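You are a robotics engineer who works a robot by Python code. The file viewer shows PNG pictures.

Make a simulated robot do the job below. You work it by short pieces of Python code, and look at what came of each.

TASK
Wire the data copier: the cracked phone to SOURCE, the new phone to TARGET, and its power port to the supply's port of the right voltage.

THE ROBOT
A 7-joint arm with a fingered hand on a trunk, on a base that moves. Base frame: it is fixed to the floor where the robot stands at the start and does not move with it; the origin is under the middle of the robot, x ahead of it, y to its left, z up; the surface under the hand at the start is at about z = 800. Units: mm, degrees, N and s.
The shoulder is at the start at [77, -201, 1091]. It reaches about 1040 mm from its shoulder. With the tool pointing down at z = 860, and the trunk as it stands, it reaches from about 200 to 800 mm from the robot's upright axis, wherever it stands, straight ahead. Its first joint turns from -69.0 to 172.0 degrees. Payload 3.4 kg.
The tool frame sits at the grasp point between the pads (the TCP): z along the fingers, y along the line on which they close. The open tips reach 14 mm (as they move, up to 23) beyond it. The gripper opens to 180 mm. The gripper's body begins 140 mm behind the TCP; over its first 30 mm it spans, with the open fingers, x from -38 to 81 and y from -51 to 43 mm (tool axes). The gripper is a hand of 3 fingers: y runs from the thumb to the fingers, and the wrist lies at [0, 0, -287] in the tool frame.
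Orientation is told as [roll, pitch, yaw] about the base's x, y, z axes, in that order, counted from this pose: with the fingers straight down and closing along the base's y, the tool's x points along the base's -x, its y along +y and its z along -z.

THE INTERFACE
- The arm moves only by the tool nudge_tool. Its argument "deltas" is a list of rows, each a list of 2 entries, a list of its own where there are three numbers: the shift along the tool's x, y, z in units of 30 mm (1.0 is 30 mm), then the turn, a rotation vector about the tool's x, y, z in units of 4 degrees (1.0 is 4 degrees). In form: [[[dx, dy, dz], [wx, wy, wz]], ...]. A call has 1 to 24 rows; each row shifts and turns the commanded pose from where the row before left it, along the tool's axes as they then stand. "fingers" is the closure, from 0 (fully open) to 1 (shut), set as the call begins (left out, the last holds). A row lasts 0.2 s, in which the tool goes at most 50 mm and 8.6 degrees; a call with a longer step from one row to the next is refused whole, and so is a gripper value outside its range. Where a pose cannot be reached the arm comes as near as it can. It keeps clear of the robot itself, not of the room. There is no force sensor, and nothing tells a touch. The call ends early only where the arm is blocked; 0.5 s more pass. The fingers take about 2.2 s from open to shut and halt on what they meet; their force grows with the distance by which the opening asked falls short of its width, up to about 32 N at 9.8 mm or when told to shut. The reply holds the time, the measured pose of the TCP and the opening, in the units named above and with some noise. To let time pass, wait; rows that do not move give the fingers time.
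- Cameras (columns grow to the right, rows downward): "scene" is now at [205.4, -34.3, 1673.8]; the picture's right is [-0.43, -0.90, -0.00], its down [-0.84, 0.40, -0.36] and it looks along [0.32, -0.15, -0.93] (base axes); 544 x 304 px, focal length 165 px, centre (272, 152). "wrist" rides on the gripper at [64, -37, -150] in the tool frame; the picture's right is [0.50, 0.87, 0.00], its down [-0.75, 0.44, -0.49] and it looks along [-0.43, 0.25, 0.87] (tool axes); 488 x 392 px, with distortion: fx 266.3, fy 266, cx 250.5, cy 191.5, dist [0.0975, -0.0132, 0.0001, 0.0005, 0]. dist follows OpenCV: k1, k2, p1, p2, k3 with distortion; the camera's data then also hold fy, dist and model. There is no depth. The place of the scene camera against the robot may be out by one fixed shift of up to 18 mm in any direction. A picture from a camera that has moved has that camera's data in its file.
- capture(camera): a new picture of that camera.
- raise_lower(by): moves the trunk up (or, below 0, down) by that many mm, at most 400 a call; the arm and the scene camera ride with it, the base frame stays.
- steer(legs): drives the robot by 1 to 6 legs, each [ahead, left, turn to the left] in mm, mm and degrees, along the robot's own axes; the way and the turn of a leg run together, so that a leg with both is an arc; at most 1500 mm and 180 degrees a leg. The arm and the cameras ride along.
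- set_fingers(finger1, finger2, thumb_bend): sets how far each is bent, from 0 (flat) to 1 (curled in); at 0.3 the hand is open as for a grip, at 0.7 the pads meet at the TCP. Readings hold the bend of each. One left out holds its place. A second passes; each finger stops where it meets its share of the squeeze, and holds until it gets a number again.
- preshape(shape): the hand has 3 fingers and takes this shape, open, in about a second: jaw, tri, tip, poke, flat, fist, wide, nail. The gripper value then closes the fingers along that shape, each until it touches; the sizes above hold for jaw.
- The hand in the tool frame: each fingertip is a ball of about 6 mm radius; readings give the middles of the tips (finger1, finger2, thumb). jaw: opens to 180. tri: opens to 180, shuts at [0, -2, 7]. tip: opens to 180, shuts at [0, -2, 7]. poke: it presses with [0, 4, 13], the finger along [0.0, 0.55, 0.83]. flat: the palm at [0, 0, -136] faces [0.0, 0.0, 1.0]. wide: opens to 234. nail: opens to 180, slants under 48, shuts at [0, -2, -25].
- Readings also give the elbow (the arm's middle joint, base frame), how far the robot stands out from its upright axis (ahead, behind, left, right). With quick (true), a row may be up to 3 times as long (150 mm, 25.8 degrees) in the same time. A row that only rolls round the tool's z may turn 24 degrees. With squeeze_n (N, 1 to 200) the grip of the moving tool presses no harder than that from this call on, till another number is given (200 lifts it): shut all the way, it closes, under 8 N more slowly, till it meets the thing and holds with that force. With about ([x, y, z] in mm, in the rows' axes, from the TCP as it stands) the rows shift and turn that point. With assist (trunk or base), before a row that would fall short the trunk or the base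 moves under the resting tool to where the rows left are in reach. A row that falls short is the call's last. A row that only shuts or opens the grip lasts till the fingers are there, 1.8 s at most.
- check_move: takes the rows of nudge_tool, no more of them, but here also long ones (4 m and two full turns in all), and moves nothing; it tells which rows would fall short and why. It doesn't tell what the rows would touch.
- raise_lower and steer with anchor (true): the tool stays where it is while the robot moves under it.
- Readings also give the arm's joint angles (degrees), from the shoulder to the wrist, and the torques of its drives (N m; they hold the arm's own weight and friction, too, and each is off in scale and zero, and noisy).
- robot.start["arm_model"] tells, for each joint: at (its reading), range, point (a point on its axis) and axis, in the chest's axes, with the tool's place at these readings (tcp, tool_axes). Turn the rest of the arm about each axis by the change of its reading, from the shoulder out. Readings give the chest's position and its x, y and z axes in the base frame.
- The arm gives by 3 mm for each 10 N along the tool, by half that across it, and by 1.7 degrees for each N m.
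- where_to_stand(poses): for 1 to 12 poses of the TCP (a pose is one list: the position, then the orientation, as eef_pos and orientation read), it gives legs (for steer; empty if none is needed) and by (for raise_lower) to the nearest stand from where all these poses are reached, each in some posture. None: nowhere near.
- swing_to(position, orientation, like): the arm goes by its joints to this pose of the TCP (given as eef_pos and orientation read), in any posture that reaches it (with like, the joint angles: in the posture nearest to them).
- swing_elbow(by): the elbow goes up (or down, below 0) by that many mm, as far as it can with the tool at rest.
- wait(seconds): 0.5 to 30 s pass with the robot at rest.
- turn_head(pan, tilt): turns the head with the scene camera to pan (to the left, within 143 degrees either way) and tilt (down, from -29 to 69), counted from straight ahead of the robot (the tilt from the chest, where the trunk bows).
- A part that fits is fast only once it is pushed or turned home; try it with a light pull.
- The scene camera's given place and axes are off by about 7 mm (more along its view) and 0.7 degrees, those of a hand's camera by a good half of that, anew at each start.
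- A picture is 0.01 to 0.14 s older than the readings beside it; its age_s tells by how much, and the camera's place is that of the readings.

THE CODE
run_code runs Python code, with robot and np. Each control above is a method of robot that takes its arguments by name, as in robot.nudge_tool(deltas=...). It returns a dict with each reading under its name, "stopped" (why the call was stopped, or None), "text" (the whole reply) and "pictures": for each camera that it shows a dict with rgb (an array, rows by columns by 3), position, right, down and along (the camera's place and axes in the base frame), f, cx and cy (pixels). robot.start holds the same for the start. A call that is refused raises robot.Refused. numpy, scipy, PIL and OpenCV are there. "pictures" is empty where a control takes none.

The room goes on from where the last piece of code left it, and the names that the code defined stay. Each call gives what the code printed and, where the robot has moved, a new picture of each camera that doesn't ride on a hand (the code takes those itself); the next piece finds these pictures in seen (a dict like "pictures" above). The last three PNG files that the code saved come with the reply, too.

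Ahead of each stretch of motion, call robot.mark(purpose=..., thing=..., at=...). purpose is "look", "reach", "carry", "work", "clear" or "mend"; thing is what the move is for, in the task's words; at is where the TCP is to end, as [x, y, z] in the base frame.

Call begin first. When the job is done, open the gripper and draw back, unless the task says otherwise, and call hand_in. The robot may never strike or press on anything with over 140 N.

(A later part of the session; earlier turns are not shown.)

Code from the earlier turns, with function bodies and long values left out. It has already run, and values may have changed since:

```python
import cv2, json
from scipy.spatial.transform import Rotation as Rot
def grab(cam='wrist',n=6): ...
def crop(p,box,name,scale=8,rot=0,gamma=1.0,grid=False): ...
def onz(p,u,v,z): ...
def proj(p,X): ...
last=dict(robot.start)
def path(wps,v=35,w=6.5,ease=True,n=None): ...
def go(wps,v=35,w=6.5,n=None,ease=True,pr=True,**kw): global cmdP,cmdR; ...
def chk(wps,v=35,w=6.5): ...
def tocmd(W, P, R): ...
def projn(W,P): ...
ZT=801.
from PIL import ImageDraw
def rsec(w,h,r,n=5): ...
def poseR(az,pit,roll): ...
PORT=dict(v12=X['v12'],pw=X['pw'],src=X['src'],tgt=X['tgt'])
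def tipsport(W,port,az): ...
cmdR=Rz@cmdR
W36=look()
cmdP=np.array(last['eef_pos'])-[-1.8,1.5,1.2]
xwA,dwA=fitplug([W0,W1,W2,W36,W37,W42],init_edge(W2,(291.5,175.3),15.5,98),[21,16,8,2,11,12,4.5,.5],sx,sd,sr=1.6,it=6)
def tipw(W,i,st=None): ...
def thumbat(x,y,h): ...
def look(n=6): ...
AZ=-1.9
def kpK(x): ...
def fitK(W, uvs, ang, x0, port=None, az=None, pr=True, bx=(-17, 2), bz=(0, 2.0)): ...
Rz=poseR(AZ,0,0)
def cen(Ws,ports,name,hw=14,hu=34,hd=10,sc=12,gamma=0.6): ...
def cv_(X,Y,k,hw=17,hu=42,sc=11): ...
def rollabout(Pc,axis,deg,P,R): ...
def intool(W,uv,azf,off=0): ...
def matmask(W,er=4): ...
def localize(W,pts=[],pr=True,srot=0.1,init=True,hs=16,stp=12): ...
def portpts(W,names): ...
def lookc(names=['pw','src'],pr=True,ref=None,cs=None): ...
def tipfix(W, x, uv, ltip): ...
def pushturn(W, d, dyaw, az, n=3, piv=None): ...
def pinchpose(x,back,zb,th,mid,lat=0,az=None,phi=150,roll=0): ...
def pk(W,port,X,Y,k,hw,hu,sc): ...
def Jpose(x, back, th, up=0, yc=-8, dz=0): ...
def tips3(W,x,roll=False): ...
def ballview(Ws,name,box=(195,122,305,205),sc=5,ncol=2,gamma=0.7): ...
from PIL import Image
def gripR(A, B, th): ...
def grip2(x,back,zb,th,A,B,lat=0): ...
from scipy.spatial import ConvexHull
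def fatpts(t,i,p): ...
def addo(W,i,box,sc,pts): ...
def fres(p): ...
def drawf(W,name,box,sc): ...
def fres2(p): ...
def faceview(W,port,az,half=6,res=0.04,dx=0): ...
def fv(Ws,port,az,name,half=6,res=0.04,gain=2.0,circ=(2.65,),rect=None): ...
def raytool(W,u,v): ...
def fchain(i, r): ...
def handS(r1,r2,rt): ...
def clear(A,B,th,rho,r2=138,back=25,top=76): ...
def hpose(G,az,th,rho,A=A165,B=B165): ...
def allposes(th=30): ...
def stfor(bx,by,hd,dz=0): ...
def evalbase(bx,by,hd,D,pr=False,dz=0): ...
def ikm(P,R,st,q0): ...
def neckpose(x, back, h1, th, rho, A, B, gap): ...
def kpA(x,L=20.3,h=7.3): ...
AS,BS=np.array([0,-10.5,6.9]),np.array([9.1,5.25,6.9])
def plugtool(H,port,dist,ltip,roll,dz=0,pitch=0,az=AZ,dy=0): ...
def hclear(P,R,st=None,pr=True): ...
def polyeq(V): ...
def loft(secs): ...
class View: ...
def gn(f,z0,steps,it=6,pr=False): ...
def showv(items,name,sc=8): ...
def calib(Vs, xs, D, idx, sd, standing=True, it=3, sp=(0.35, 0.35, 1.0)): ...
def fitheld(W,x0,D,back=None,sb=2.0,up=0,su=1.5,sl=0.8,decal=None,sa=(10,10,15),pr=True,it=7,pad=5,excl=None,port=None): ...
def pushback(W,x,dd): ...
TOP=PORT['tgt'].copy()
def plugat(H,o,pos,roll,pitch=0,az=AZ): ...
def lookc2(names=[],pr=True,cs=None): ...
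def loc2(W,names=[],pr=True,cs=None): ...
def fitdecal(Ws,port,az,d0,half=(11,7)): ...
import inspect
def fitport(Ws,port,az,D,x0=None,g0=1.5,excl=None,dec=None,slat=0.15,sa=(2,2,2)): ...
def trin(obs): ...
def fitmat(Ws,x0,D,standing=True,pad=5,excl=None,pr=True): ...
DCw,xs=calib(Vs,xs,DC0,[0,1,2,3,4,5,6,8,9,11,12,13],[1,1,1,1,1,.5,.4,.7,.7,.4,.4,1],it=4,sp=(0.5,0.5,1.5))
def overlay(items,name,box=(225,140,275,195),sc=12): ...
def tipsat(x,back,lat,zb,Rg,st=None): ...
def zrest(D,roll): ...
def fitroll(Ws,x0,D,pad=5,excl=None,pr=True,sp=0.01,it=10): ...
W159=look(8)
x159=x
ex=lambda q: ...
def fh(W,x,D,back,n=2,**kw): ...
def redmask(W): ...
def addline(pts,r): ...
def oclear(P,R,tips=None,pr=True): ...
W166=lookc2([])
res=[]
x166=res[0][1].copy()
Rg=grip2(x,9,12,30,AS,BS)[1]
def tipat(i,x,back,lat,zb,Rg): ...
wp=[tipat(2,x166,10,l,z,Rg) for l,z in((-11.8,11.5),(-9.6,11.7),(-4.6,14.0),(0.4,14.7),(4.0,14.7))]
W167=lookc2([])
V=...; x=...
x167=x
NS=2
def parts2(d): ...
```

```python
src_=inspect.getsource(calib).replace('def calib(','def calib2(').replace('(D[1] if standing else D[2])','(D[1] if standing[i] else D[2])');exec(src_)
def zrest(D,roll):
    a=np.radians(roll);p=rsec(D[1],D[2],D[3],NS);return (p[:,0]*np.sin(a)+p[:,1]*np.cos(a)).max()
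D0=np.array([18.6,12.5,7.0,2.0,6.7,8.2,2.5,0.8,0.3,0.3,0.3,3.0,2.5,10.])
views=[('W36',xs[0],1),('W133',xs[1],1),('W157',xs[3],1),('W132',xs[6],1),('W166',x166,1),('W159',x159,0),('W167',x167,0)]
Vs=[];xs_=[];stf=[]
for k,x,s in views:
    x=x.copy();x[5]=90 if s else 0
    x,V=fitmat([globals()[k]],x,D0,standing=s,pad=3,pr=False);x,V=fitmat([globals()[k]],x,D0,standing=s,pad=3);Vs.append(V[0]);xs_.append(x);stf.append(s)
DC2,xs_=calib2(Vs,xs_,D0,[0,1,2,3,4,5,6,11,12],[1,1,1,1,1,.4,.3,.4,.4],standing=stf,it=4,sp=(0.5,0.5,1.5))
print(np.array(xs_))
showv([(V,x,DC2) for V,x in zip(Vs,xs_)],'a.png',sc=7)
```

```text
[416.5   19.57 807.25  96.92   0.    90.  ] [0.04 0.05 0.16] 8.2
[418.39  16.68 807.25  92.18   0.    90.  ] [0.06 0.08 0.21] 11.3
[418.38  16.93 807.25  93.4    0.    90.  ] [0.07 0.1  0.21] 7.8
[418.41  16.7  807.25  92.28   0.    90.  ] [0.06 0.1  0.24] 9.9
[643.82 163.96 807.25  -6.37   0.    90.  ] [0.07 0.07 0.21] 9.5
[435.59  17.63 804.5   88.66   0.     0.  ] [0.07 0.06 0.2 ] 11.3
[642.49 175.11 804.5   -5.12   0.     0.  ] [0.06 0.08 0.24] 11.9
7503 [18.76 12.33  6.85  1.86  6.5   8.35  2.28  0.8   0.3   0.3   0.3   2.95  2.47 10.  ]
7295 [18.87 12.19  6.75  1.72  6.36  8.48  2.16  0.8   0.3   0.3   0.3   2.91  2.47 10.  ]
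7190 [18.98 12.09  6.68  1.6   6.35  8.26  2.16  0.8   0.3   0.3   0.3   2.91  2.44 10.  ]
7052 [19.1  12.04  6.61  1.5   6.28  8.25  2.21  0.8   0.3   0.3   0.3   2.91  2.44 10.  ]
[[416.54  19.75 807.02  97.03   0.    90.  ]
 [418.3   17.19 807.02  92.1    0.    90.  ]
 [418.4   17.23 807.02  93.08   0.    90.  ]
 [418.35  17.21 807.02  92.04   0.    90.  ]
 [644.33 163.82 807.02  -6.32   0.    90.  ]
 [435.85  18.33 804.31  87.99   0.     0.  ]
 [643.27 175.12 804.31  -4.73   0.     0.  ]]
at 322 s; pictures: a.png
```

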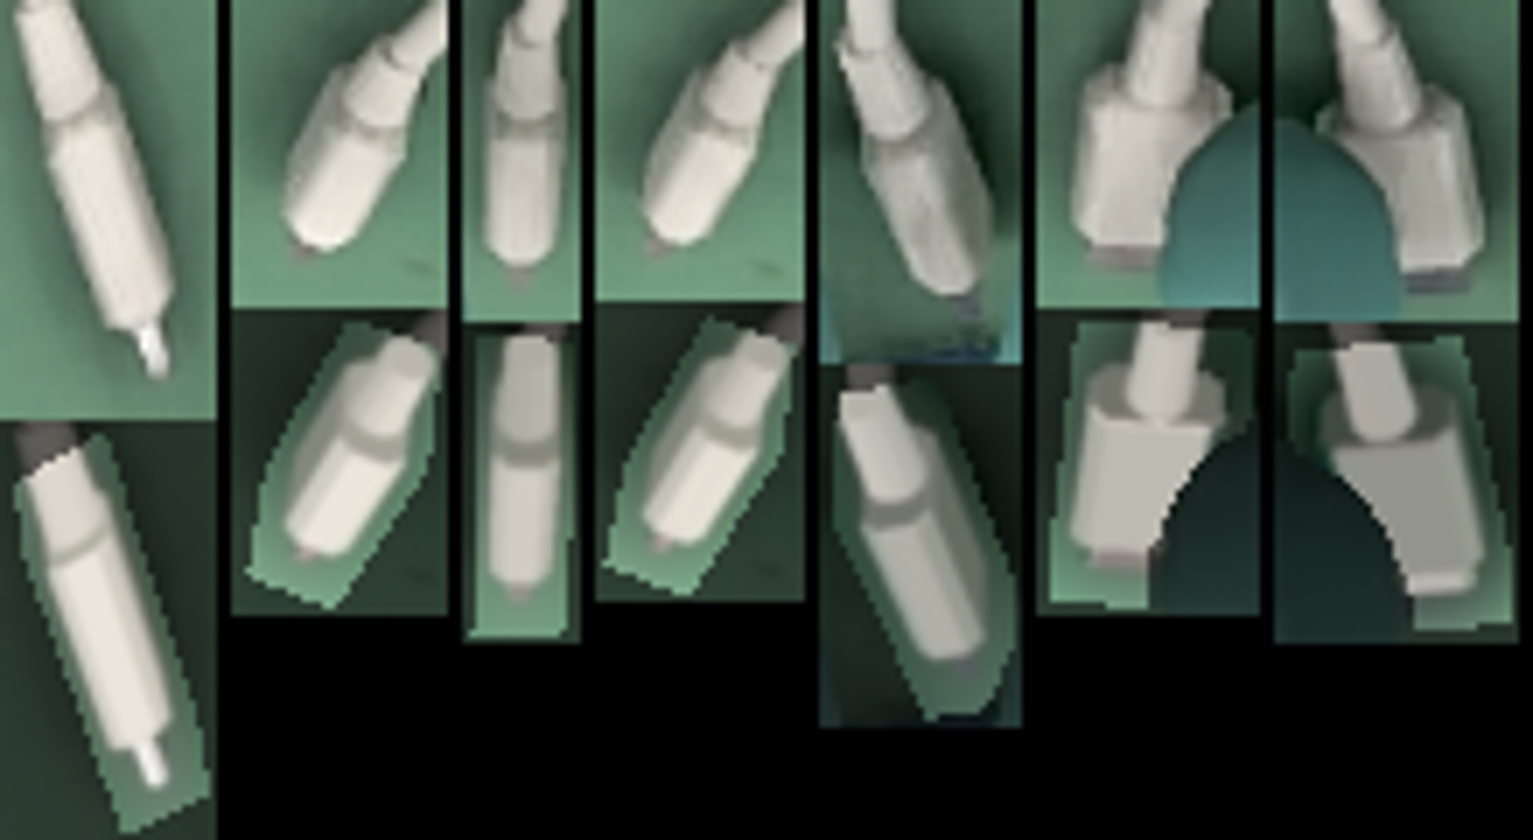

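```python
DC=np.array([18.7,12.4,6.9,2.0,6.8,8.3,2.4,0.6,0.2,0.2,0.25,2.95,2.5,9.5])
def outl(items,name,half=22,sc=14,gamma=0.9,ctr=8):
    T=[]
    for W,x,D in items:
        R=poseR(*x[3:6]);c=projn(W,x[:3]-R[:,0]*ctr)[0].round().astype(int);x0_,y0_=c-half
        a=np.pad(W['rgb'],((99,99),(99,99),(0,0)))[y0_+99:y0_+99+2*half,x0_+99:x0_+99+2*half]
        im=Image.fromarray(((np.clip(a,0,255)/255)**gamma*255).astype(np.uint8)).resize((2*half*sc,)*2,Image.BICUBIC);dr=ImageDraw.Draw(im)
        for (w,h,r,n,xa,xb,col) in((D[1],D[2],D[3],NS,-D[0],0,(255,255,0)),(D[5],D[6],D[7],2,0,D[4],(255,0,255))):
            s=rsec(w,h,r,n);V=np.vstack([np.c_[np.full(len(s),q),s] for q in(xa,xb)])@R.T+x[:3];uv=projn(W,V);hq=uv[ConvexHull(uv).vertices]
            q=(np.vstack([hq,hq[:1]])-[x0_,y0_]+0.5)*sc;dr.line(list(map(tuple,q)),fill=col)
        T.append(np.array(im))
    Image.fromarray(np.hstack(T)).save(name)
xa=np.r_[435.59,17.63,804.45,88.66,0,0];xb=np.r_[642.49,175.11,804.45,-5.12,0,0];xc=np.r_[416.5,19.57,807.2,96.92,0,90]
outl([(W159,xa,DC),(W167,xb,DC),(W36,xc,DC)],'a.png')
```

```text
at 322 s; pictures: a.png
```

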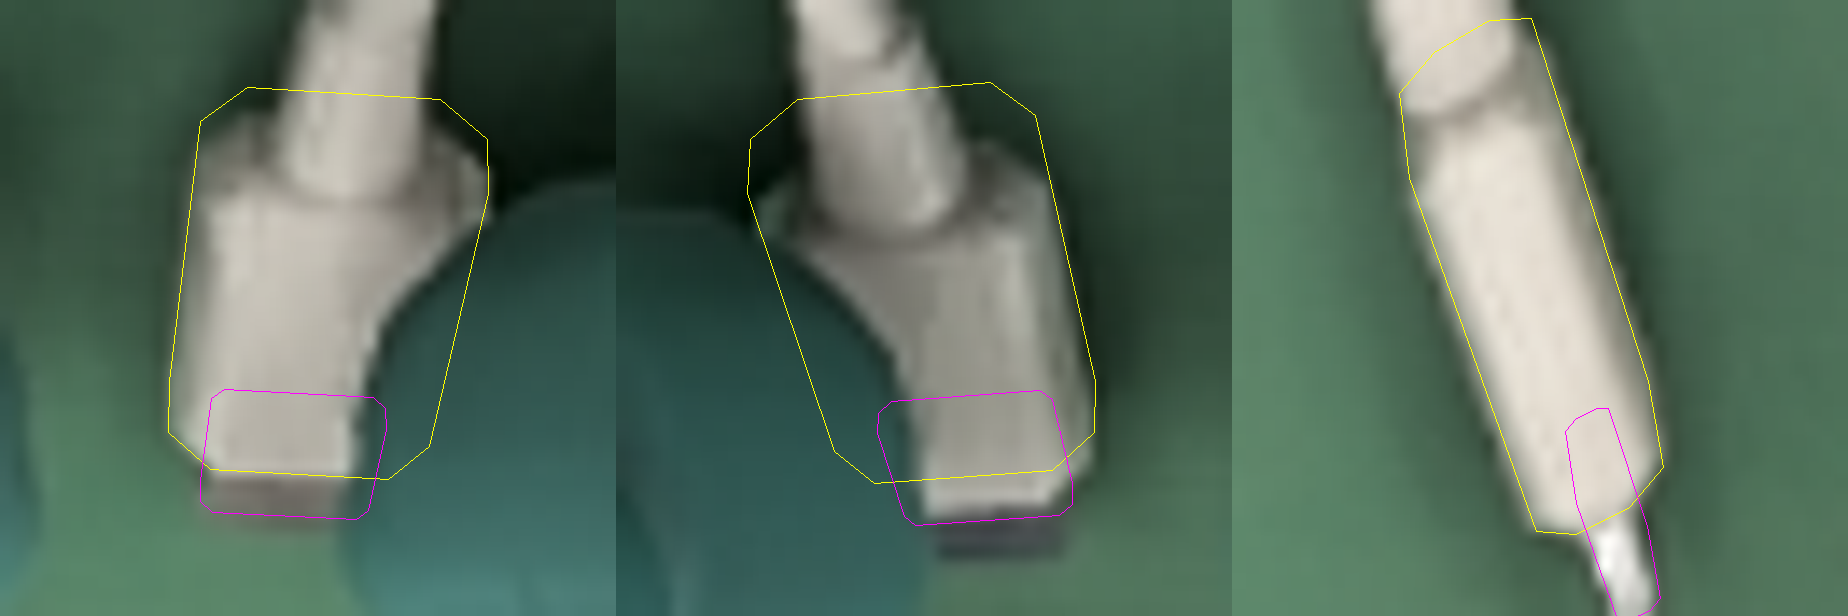

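```python
xb2=xb.copy();xb2[:3]+=poseR(xb[3],0,0)[:,0]*3.3
x,V=fitmat([W167],xb2,DC,standing=False,pad=3);x167=x
xa2=xa.copy();xa2[:3]+=poseR(xa[3],0,0)[:,0]*1.0
xa2,V=fitmat([W159],xa2,DC,standing=False,pad=3)
outl([(W159,xa2,DC),(W167,x167,DC),(W166,fitmat([W166],np.r_[644.5,164,807,-6.4,0,90],DC,pad=3)[0],DC)],'a.png')
tips3(W167,x167)
```

```text
[645.14 174.23 804.45  -5.98   0.     0.  ] [0.07 0.09 0.26] 10.9
[435.68  18.48 804.45  88.36   0.     0.  ] [0.07 0.06 0.2 ] 11.3
[643.94 163.94 807.2   -6.37   0.    90.  ] [0.07 0.07 0.21] 9.5
f1,f2,thumb in plug frame [[-7.3, 20.0, 12.7], [99.3, -7.3, 112.0], [-10.9, -5.7, 12.9]] over mat [ 16.2 115.4  16.3]
at 322 s; pictures: a.png
```

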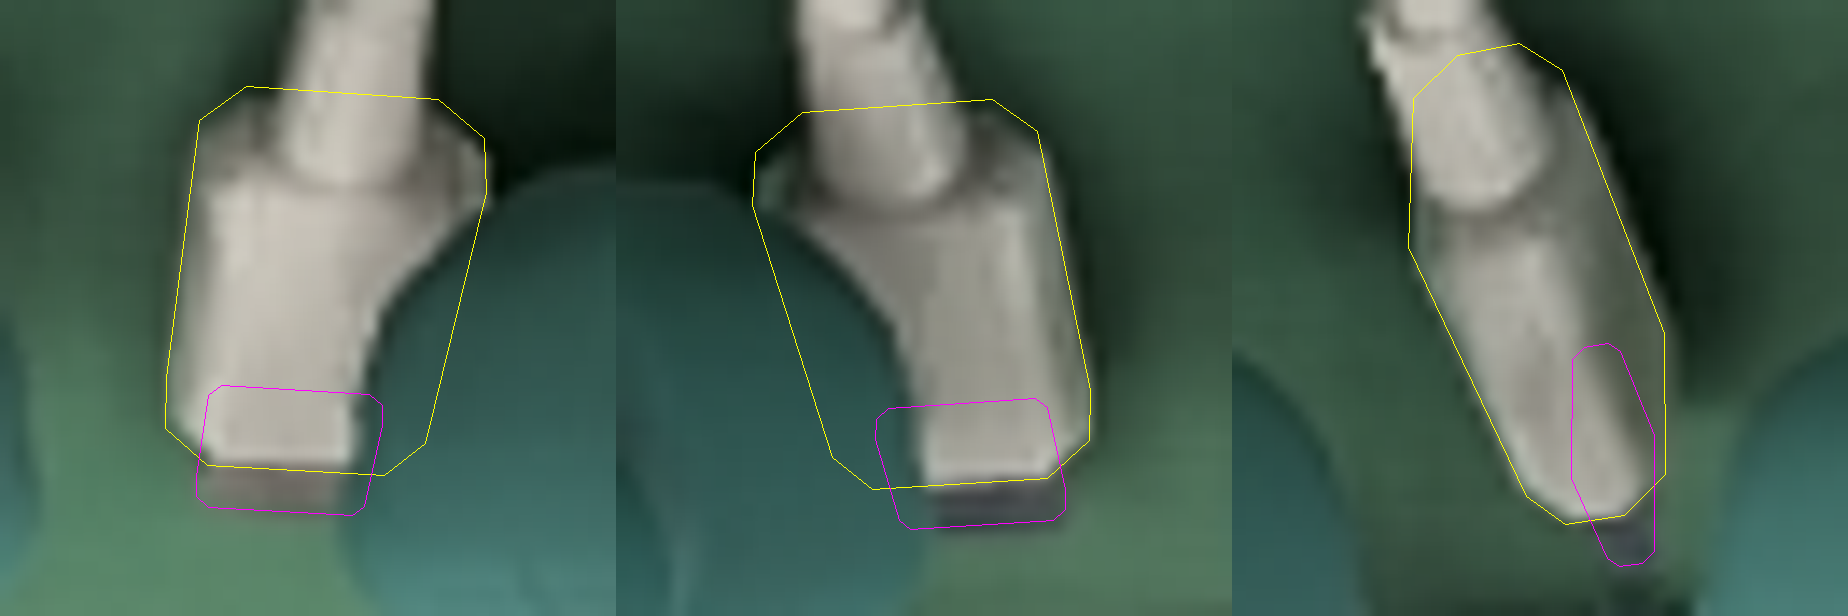

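```python
def neckp(x,back,zb,daz=0,lat=0,th=30):
    y=x.copy();y[:3]=x[:3]+poseR(x[3],0,0)@[-back,lat,0];y[3]+=daz;return grip2(y,0,zb,th,AS,BS)
P,R=neckp(x167,25.3,17,6);oclear(P,R);hclear(P,R)
go([tocmd(W167,P,R)],v=6,w=3)
W168=lookc2([])
x,V=fitmat([W168],x167,DC,standing=False,pad=3);x168=x
tips3(W168,x168)
outl([(W168,x168,DC)],'b.png');ballview(['W168'],'a.png',box=(185,100,315,215),sc=6,ncol=1)
```

```text
obs 16.0 28 [615. 125. 833.   3.]
{'mat': (6.9, 1), 'cop': (34.7, 13), 'yel': (41.9, 0), 'teal': (202.2, 32), 'sup': (300.9, 33)}
t 323.3 stop None P [619.9 177.4 823.5] dP [-2.06 -0.24 -1.64] dR [-0.38  0.19  0.19] q [66.3, 33.6, -42.8, 102.7, -136.5, 92.0, 154.3] bend [0.66, 0.0, 0.65] tips [[12.9, 7.7, 7.2], [-120.4, 68.3, -15.3], [1.0, -16.2, 7.3]]
loc n 24 [ 0.24 -0.22  0.09  0.09  0.01  0.09] mat res 0.3 pt res [[-0.69, 0.08], [-0.83, -0.06], [-0.83, -0.24]] vs cmd [-1.66 -0.36  0.15]
[644.27 177.05 804.45  -1.97   0.     0.  ] [0.11 0.06 0.23] 17.8
f1,f2,thumb in plug frame [[-26.5, 12.5, 10.8], [83.0, 1.7, 110.0], [-27.0, -14.2, 9.8]] over mat [ 14.3 113.4  13.2]
at 324 s; pictures: scene, b.png, a.png
```

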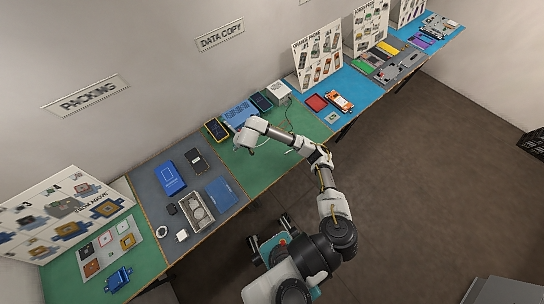

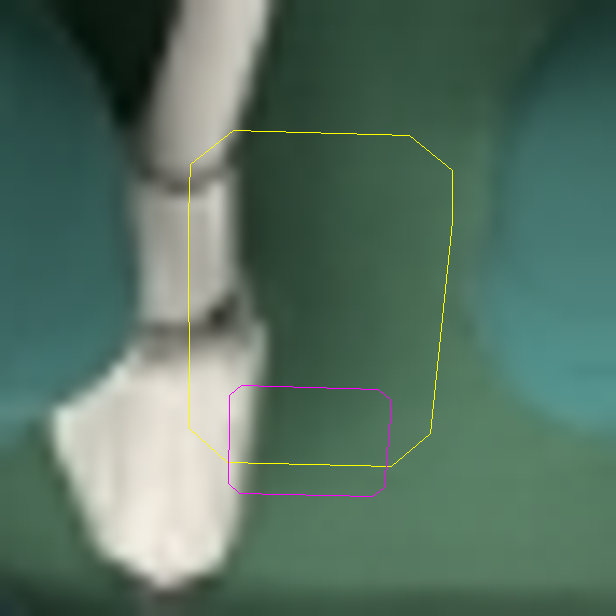

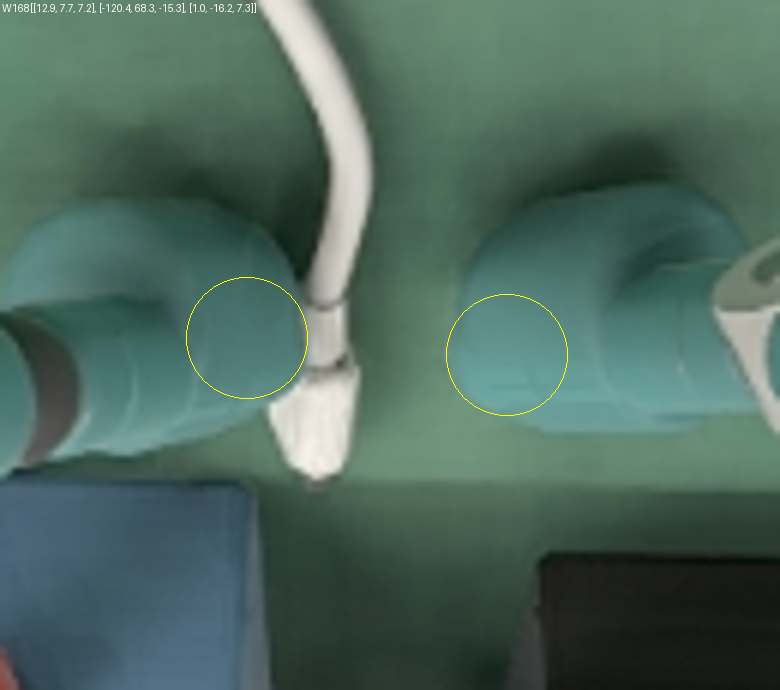

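```python
S=grab('scene',8)
crop(S,(215,90,335,170),'a.png',scale=10)
print(S['position'],proj(S,xwA[:3]),proj(S,x167[:3]),proj(S,PORT['src']))
for k in('W143','W144','W145','W146'): print(k,Rz.T@(globals()['x'+k[1:]][:3]-TOP));tipsport(globals()[k],TOP,AZ)
```

```text
[ 134.7  322.1 1682.3] [286.17 154.57] [236.52 139.66] [248.5  124.63]
W143 [20.11 -0.16 12.75]
tips rel port [array([-6.37,  1.74, 20.2 ]), array([-8.1 , -7.1 , 17.55])]
W144 [19.62 -7.85  7.99]
tips rel port [array([-6.03, -5.1 , 15.91]), array([ -8.94, -13.62,  11.7 ])]
W145 [ 20.17 -16.62   5.87]
tips rel port [array([ -6.02, -13.05,  12.92]), array([ -8.96, -21.57,   8.74])]
W146 [ 21.36 -19.65   7.51]
tips rel port [array([ -5.63, -14.73,  16.21]), array([ -8.17, -23.22,  11.71])]
at 324 s; pictures: a.png
```

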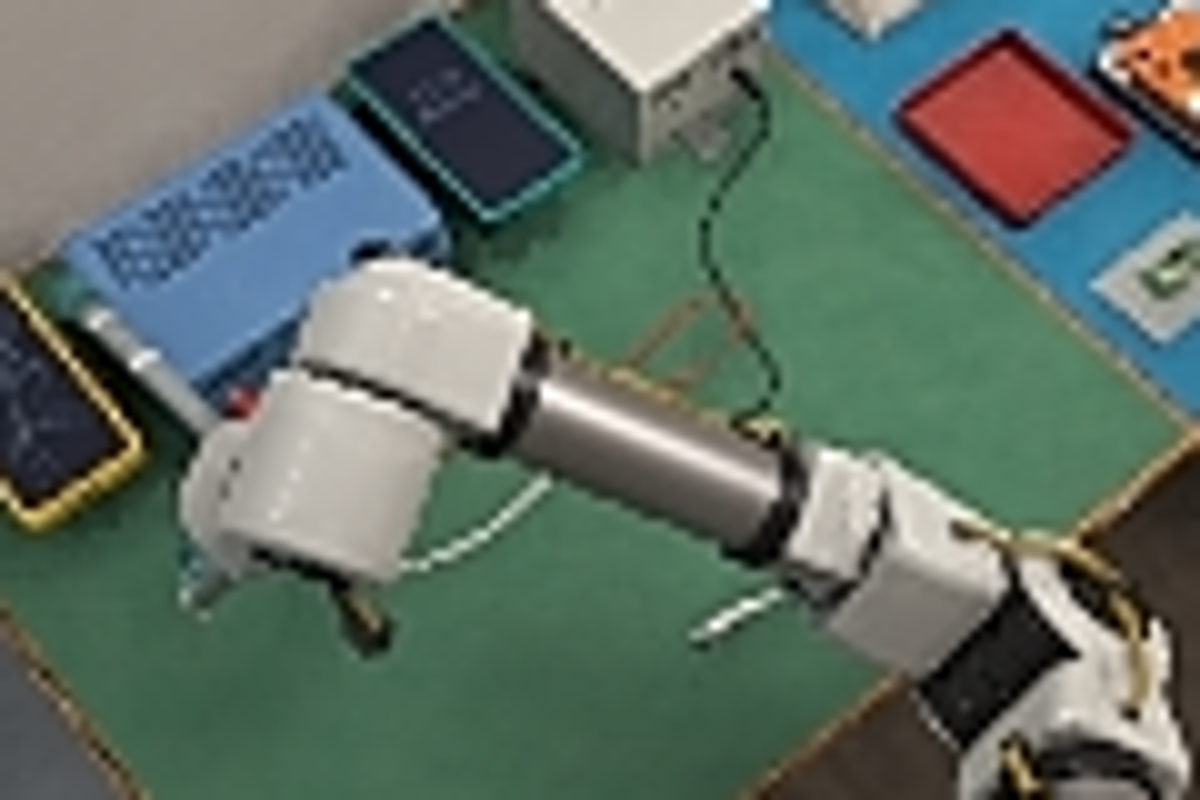

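```python
x=xwA.copy();x[3]=95;Rg=grip2(x,11,14,30,AS,BS)[1]
Ph=tipsat(xwA,13,0,38,Rg)
P1=cmdP+np.array([-14,4,32.]);Rm=Rot.from_rotvec(Rot.from_matrix(Rg@cmdR.T).as_rotvec()*0.5).as_matrix()@cmdR
wps=[(P1,cmdR),(np.array([490,105,880.]),Rm),(Ph,Rg)]
print([round(oclear(P,R,pr=False)) for P,R in path(wps,28,6.5)])
chk(wps,28,6.5)
robot.mark(purpose='reach',thing='white cable USB-A plug',at=Ph.round().tolist())
go(wps,v=28,w=6.5)
W169=look(8);localize(W169)
Image.fromarray(np.clip(W169['rgb'],0,255).astype(np.uint8)).rotate(180).resize((976,784),Image.BICUBIC).save('a.png')
ballview(['W169'],'b.png',box=(195,80,305,205),sc=7,ncol=1)
```

```text
[16, 25, 32, 38, 46, 56, 67, 77, 87, 96, 105, 115, 127, 139, 152, 166, 178, 183]
every row is in reach
fingertips at the last pose, as now bent (base frame): [[364.0, 0.0, 840.0], [368.0, 110.0, 939.0], [391.0, 2.0, 840.0]]
t 327.8 stop None P [376.2   3.6 850.2] dP [-2.1   1.4   0.65] dR [ 0.02  0.25 -0.  ] q [52.0, 66.4, -29.8, 88.8, -74.0, 103.5, 33.7] bend [0.66, 0.0, 0.65] tips [[12.9, 7.7, 7.2], [-120.4, 68.3, -15.3], [1.0, -16.2, 7.3]]
loc n 412 [-0.15  0.4   1.   -0.01 -0.04 -0.02] mat res 0.08 pt res [] vs cmd [-1.4   0.06  1.93]
at 328 s; pictures: scene, a.png, b.png
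```

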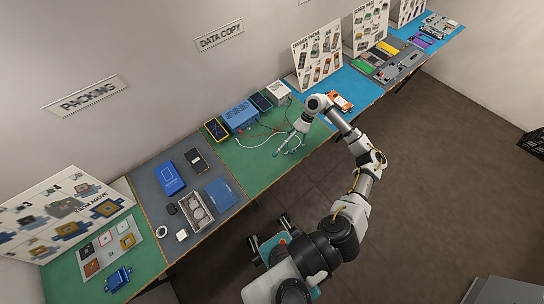

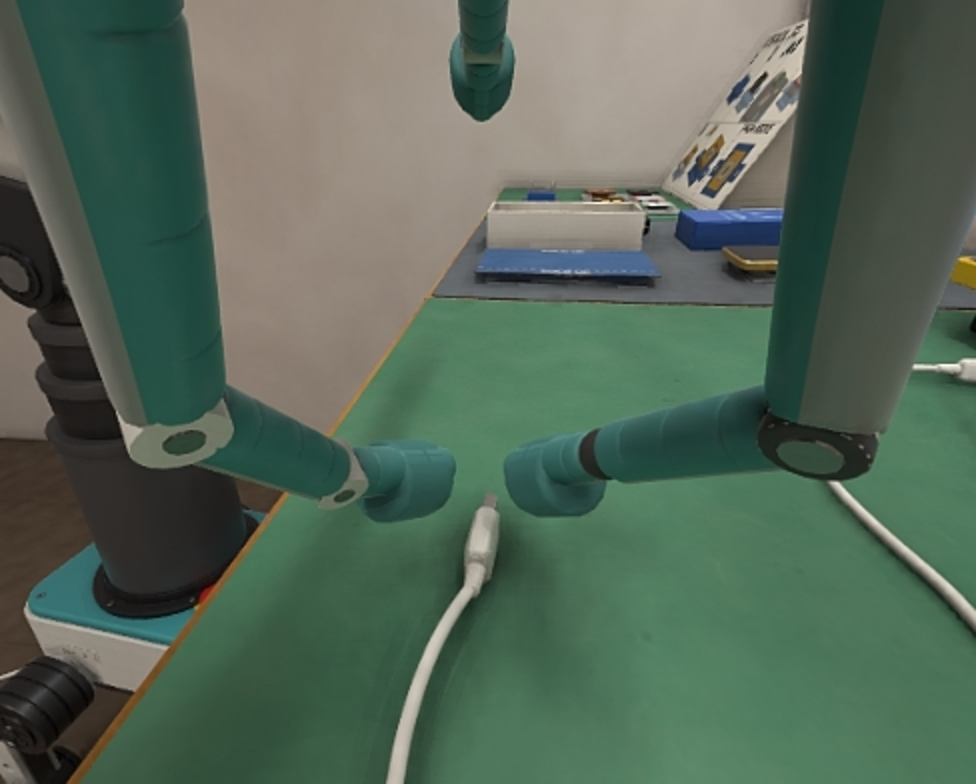

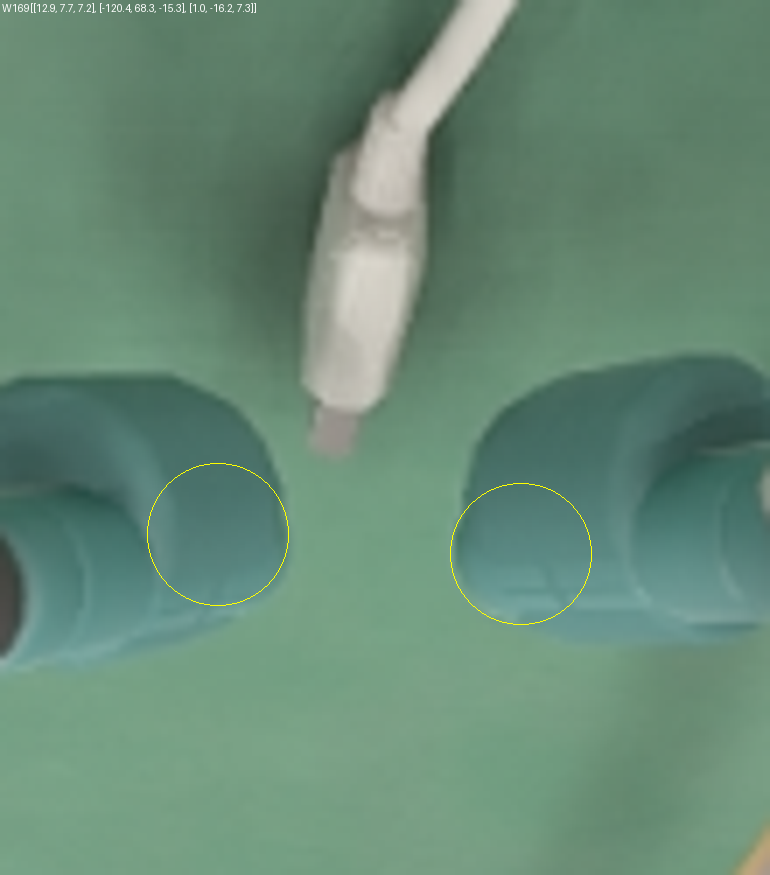

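```python
DAw=np.array([21.5,15.6,8.0,2.3,9.6,12.0,4.4,0.3,0.2,0.2,0.25,3.0,2.5,9.5])
x=xwA.copy();x[5]=90;x[3]=86;x[:3]=onz(W169,244.5,135,ZT+12);
for i in range(3): x,V=fitmat([W169],x,DAw,pad=3,pr=i==2)
x169=x;it=[(W169,x,DAw)]
for k in('W36','W40','W133'):
    x=xwA.copy();x[5]=90
    for i in range(3): x,V=fitmat([globals()[k]],x,DAw,pad=3,pr=i==2)
    it.append((globals()[k],x,DAw))
outl(it,'a.png',half=26,sc=9)
```

```text
[379.08  11.89 808.8   83.99   0.    90.  ] [0.05 0.06 0.16] 9.9
[377.14  12.38 808.8   97.08   0.    90.  ] [0.04 0.09 0.27] 6.0
[377.36  12.58 808.8   95.69   0.    90.  ] [0.05 0.08 0.18] 13.7
[375.81  11.55 808.8   97.84   0.    90.  ] [0.48 0.36 1.37] 2.3
at 328 s; pictures: a.png
```

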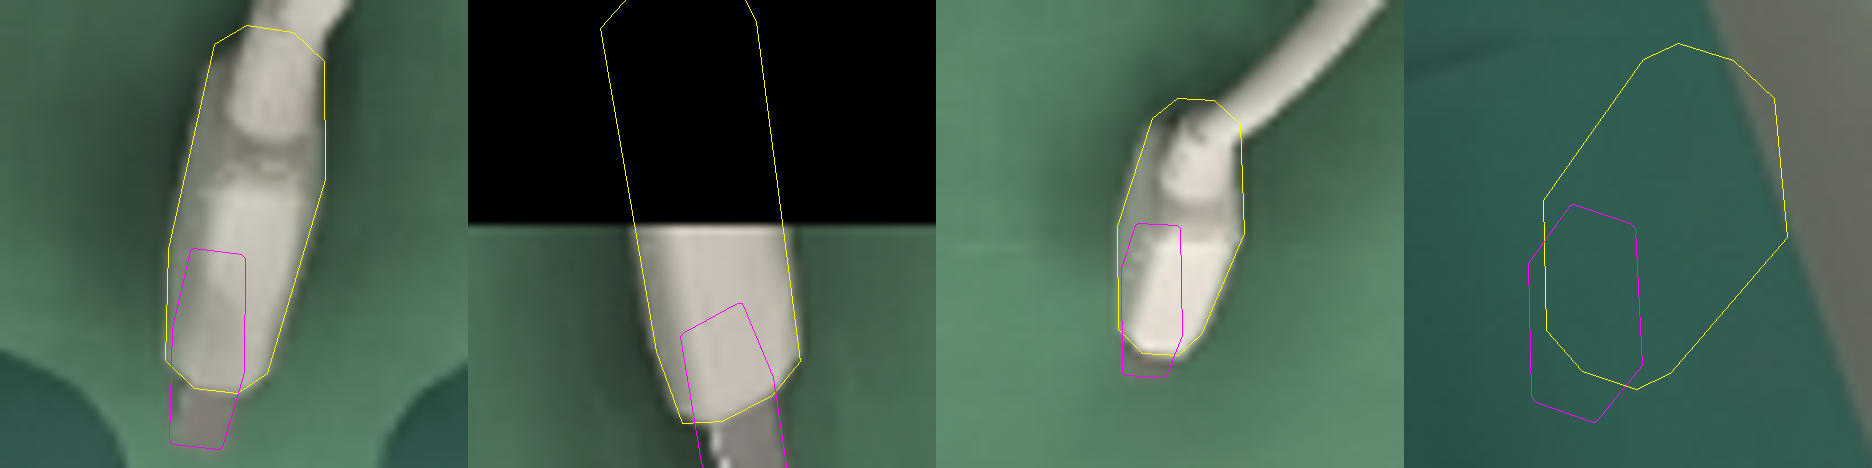

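```python
x=x169.copy();x[3]=87;Rg=grip2(x,11,14,30,AS,BS)[1]
wp=[tipat(2,x169,12,l,z,Rg) for l,z in((-12.5,14.3),(-10,14.5),(-5,16.6),(0,17.2),(6,16.8))]
print(((wp[0]+np.array(last['fingertips'])[[0,2]]@Rg.T-x169[:3])@poseR(x169[3],0,0)).round(1))
robot.mark(purpose='reach',thing='white cable USB-A plug (lay it flat)',at=wp[-1].round().tolist())
go([tocmd(W169,wp[0]+[0,0,10],Rg),tocmd(W169,wp[0],Rg)],v=7,w=3)
go([tocmd(W169,P,Rg) for P in wp[1:]],v=2.8)
W170=look(8);localize(W170)
ballview(['W169','W170'],'b.png',box=(185,90,315,215),sc=6)
Image.fromarray(np.clip(W170['rgb'],0,255).astype(np.uint8)).rotate(180).resize((976,784),Image.BICUBIC).save('a.png')
tips3(W170,x169)
```

```text
[[-12.1  14.2   7.5]
 [-12.  -12.5   6.5]]
t 329.8 stop None P [377.1   4.9 825.2] dP [-1.22  2.19  0.78] dR [-0.14  0.29  0.  ] q [44.9, 70.1, -28.0, 92.4, -73.0, 94.5, 38.1] bend [0.66, 0.0, 0.65] tips [[12.9, 7.7, 7.2], [-120.4, 68.3, -15.3], [1.0, -16.2, 7.3]]
t 332.1 stop None P [360.2   5.  826.5] dP [ 0.27  0.35 -0.42] dR [-0.14  0.29  0.  ] q [41.2, 73.8, -26.6, 95.7, -70.5, 92.1, 37.9] bend [0.66, 0.0, 0.66] tips [[12.9, 7.7, 7.2], [-120.4, 68.3, -15.3], [-0.7, -15.1, 7.8]]
loc n 468 [ 1.75  0.24 -0.95  0.12  0.02  0.02] mat res 0.08 pt res [] vs cmd [-0.86 -0.63  1.57]
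f1,f2,thumb in plug frame [[-12.8, 32.1, 9.7], [97.0, 24.0, 108.8], [-10.7, 5.6, 9.3]] over mat [ 17.5 116.6  17.1]
at 332 s; pictures: scene, b.png, a.png
```

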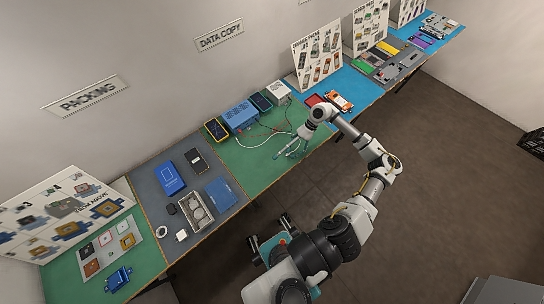

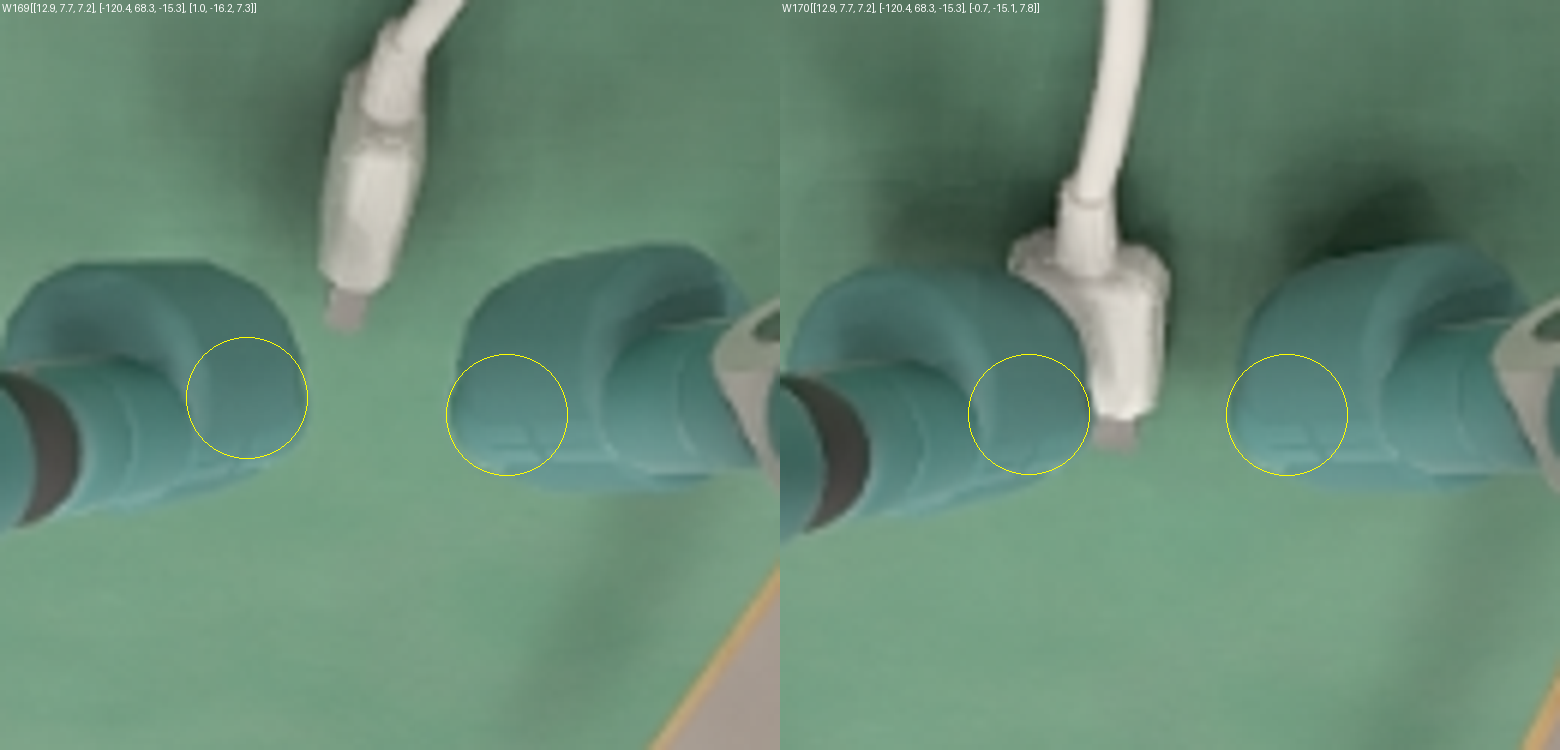

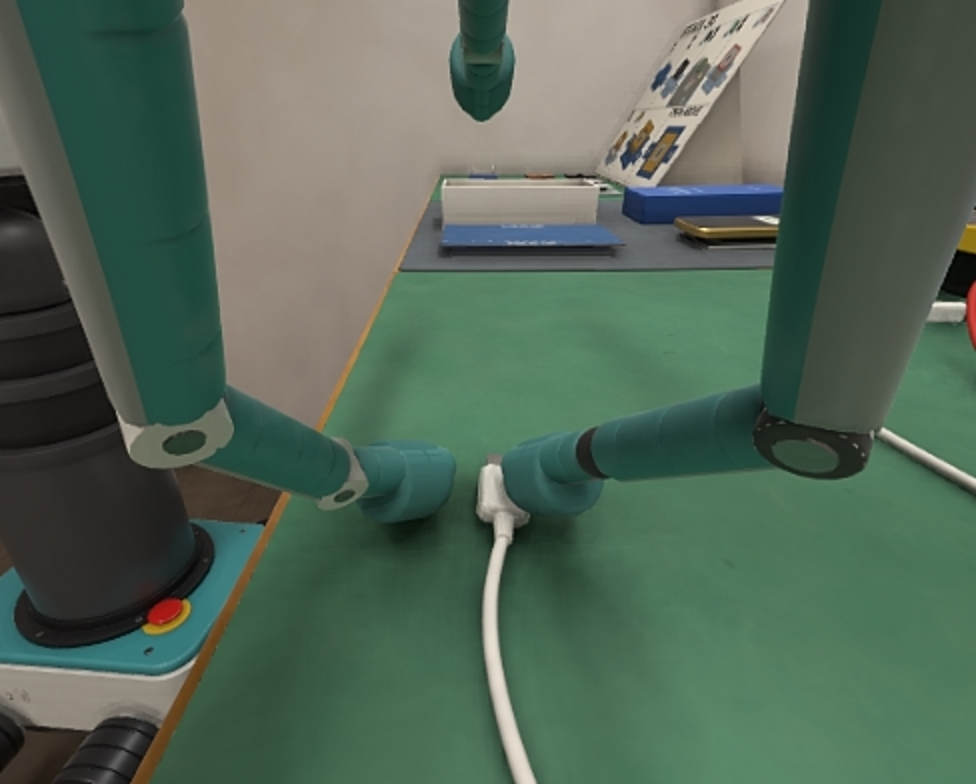

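```python
it=[]
for r0 in(0,14):
    x=x169.copy();x[:3]+=poseR(x[3],0,0)@[0,12.5,0];x[3]=90;x[5]=r0
    for i in range(3): x,V=fitroll([W170],x,DAw,pad=3,pr=i==2)
    it.append((W170,x,DAw))
x170=x;tips3(W170,x)
outl(it,'a.png',half=26,sc=12)
print(onz(W170,14,236,ZT+4))
strip2=np.hstack([cv2.resize(np.clip(W['rgb'][v-15:v+15,0:40][::-1,::-1],0,255).astype(np.uint8),None,fx=14,fy=14,interpolation=cv2.INTER_CUBIC) for W,v in((W169,207),(W170,236))]);Image.fromarray(strip2).save('b.png')
```

```text
[367.54  14.72 805.12  85.46   0.    -1.21] [0.05 0.07 0.13 0.62] 17.2
[367.38  12.16 806.83  85.51   0.    23.  ] [0.07 0.08 0.17 0.53] 16.0
f1,f2,thumb in plug frame [[-11.3, 20.7, 11.6], [98.2, 9.7, 110.8], [-9.8, -5.8, 11.3]] over mat [ 17.5 116.6  17.1]
[648.4  178.51 805.  ]
at 332 s; pictures: a.png, b.png
```

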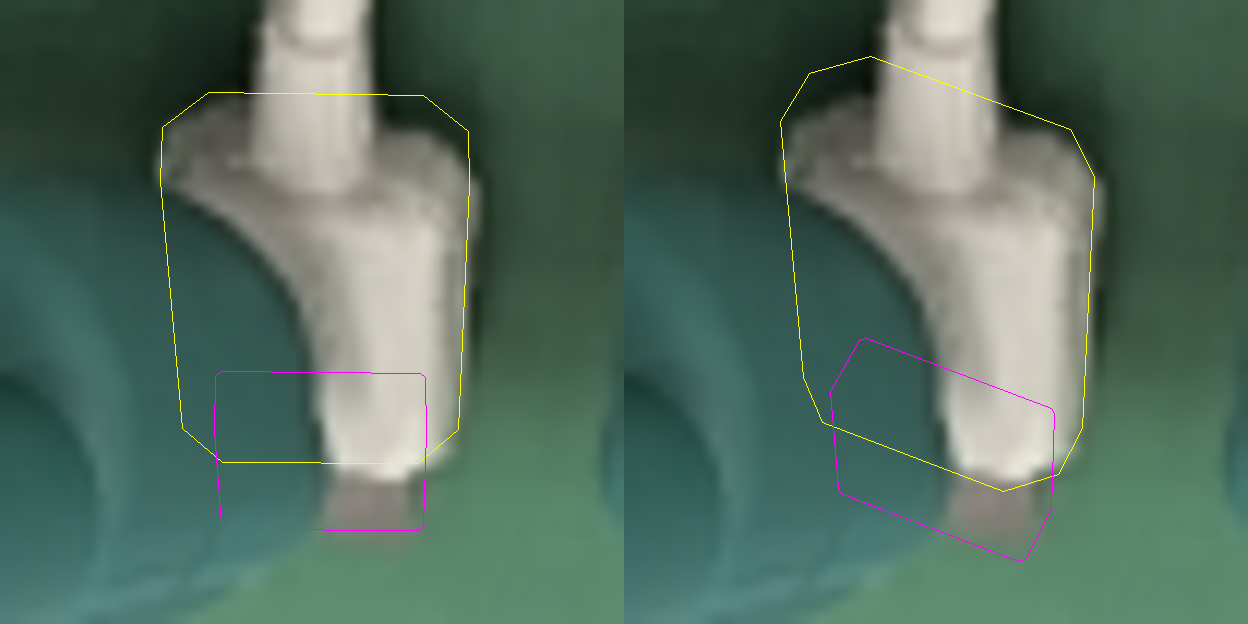

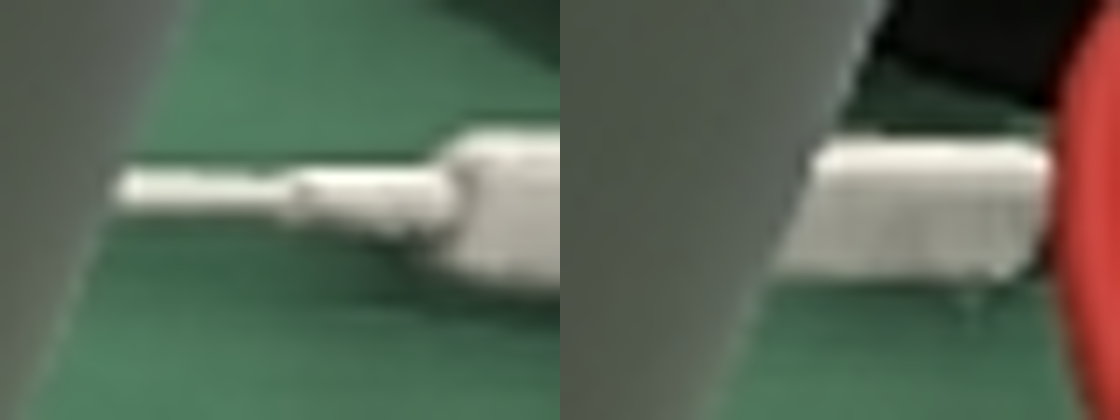

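```python
x=x169.copy();x[:3]+=poseR(x[3],0,0)@[0,1.5,0];x[3]=85
P,R=neckp(x,26,27,4)
robot.mark(purpose='reach',thing='white cable USB-A plug',at=P.round().tolist())
go([(cmdP+poseR(85,0,0)@[-3,-5,8],cmdR),tocmd(W170,P,R)],v=6,w=3)
W171=look(8);localize(W171)
ballview(['W170','W171'],'b.png',box=(185,90,315,215),sc=6)
```

```text
t 334.0 stop None P [374.9 -12.  834.8] dP [-1.29  0.68 -0.28] dR [-0.1   0.36 -0.05] q [46.7, 70.2, -28.0, 89.9, -72.5, 97.7, 35.4] bend [0.66, 0.0, 0.66] tips [[12.9, 7.7, 7.2], [-120.4, 68.3, -15.3], [-0.7, -15.1, 7.8]]
loc n 449 [ 0.82  0.4   0.18  0.06  0.05 -0.03] mat res 0.07 pt res [] vs cmd [-1.2   0.5   1.69]
at 334 s; pictures: scene, b.png
```

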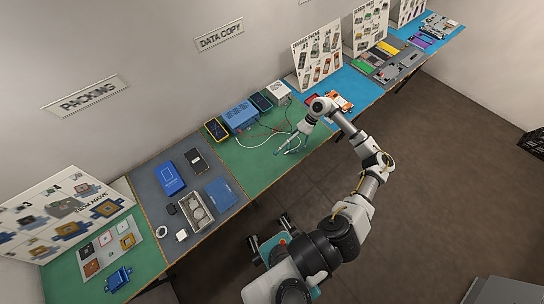

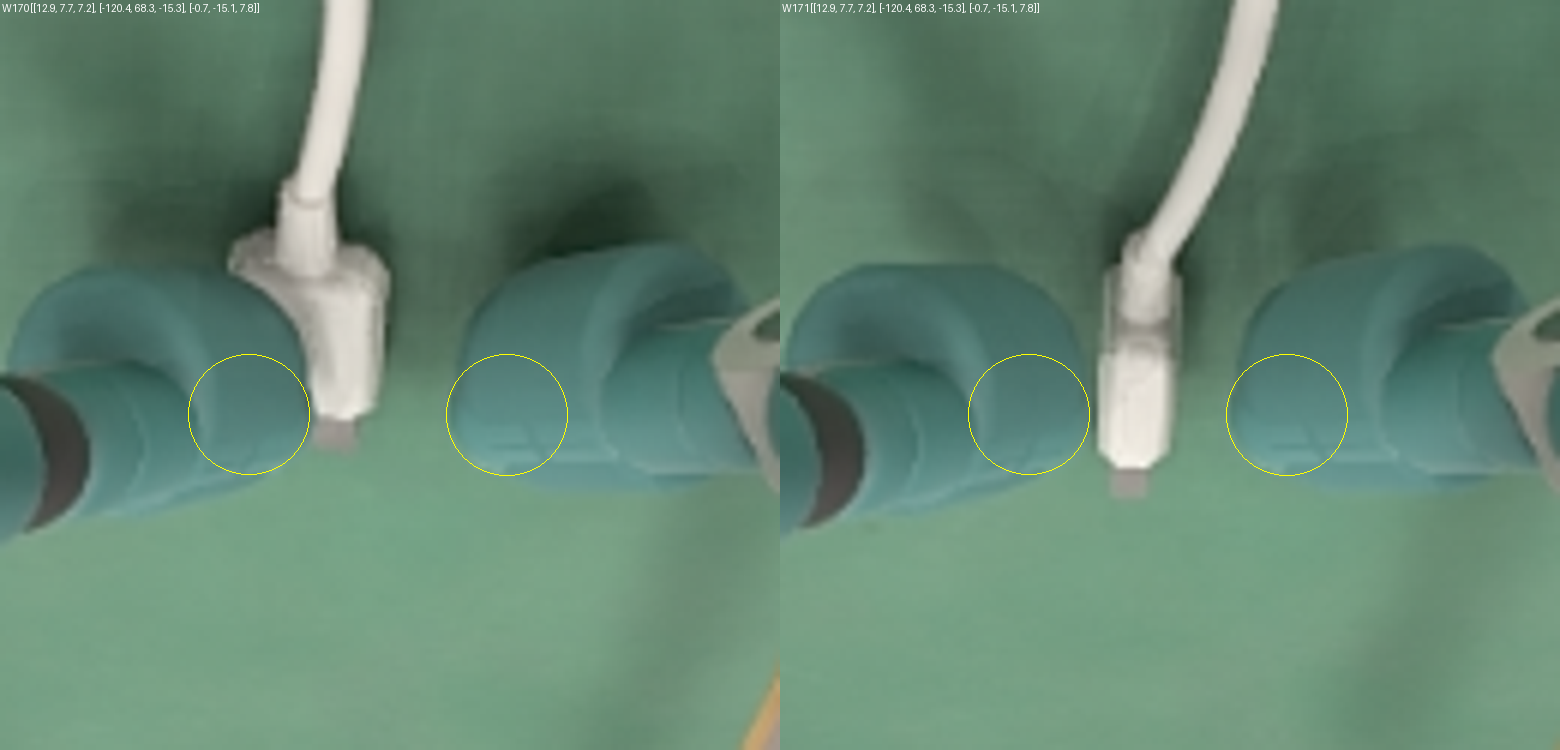

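```python
x=x169.copy();x[3]=87
for i in range(3): x,V=fitmat([W171],x,DAw,pad=3,pr=i==2)
x171=x
outl([(W171,x,DAw)],'a.png',half=26,sc=10)
P,R=neckp(x171,26.8,11,4)
go([tocmd(W171,P,R)],v=5,w=3,squeeze_n=14)
W172=look(8);localize(W172)
x172,V=fitmat([W172],x171,DAw,pad=3);tips3(W172,x172)
ballview(['W171','W172','W139'],'b.png',box=(185,100,315,215),sc=5,ncol=3)
```

```text
[378.94  12.23 808.8   87.03   0.    90.  ] [0.06 0.08 0.17] 14.8
t 335.6 stop None P [377.1 -13.1 819.7] dP [-1.64  1.39  0.73] dR [-0.13  0.41 -0.02] q [46.6, 68.8, -28.9, 88.0, -73.8, 98.1, 31.9] bend [0.66, 0.0, 0.66] tips [[12.9, 7.7, 7.2], [-120.4, 68.3, -15.3], [-0.7, -15.1, 7.8]]
loc n 346 [0.17 1.02 1.25 0.07 0.11 0.02] mat res 0.08 pt res [] vs cmd [-1.26 -0.34  1.78]
[378.82  11.79 808.8   85.3    0.    90.  ] [0.05 0.08 0.17] 13.8
f1,f2,thumb in plug frame [[-30.0, 12.0, 1.9], [79.6, 8.9, 101.4], [-26.8, -14.4, 1.6]] over mat [  9.7 109.2   9.4]
at 336 s; pictures: scene, a.png, b.png
```

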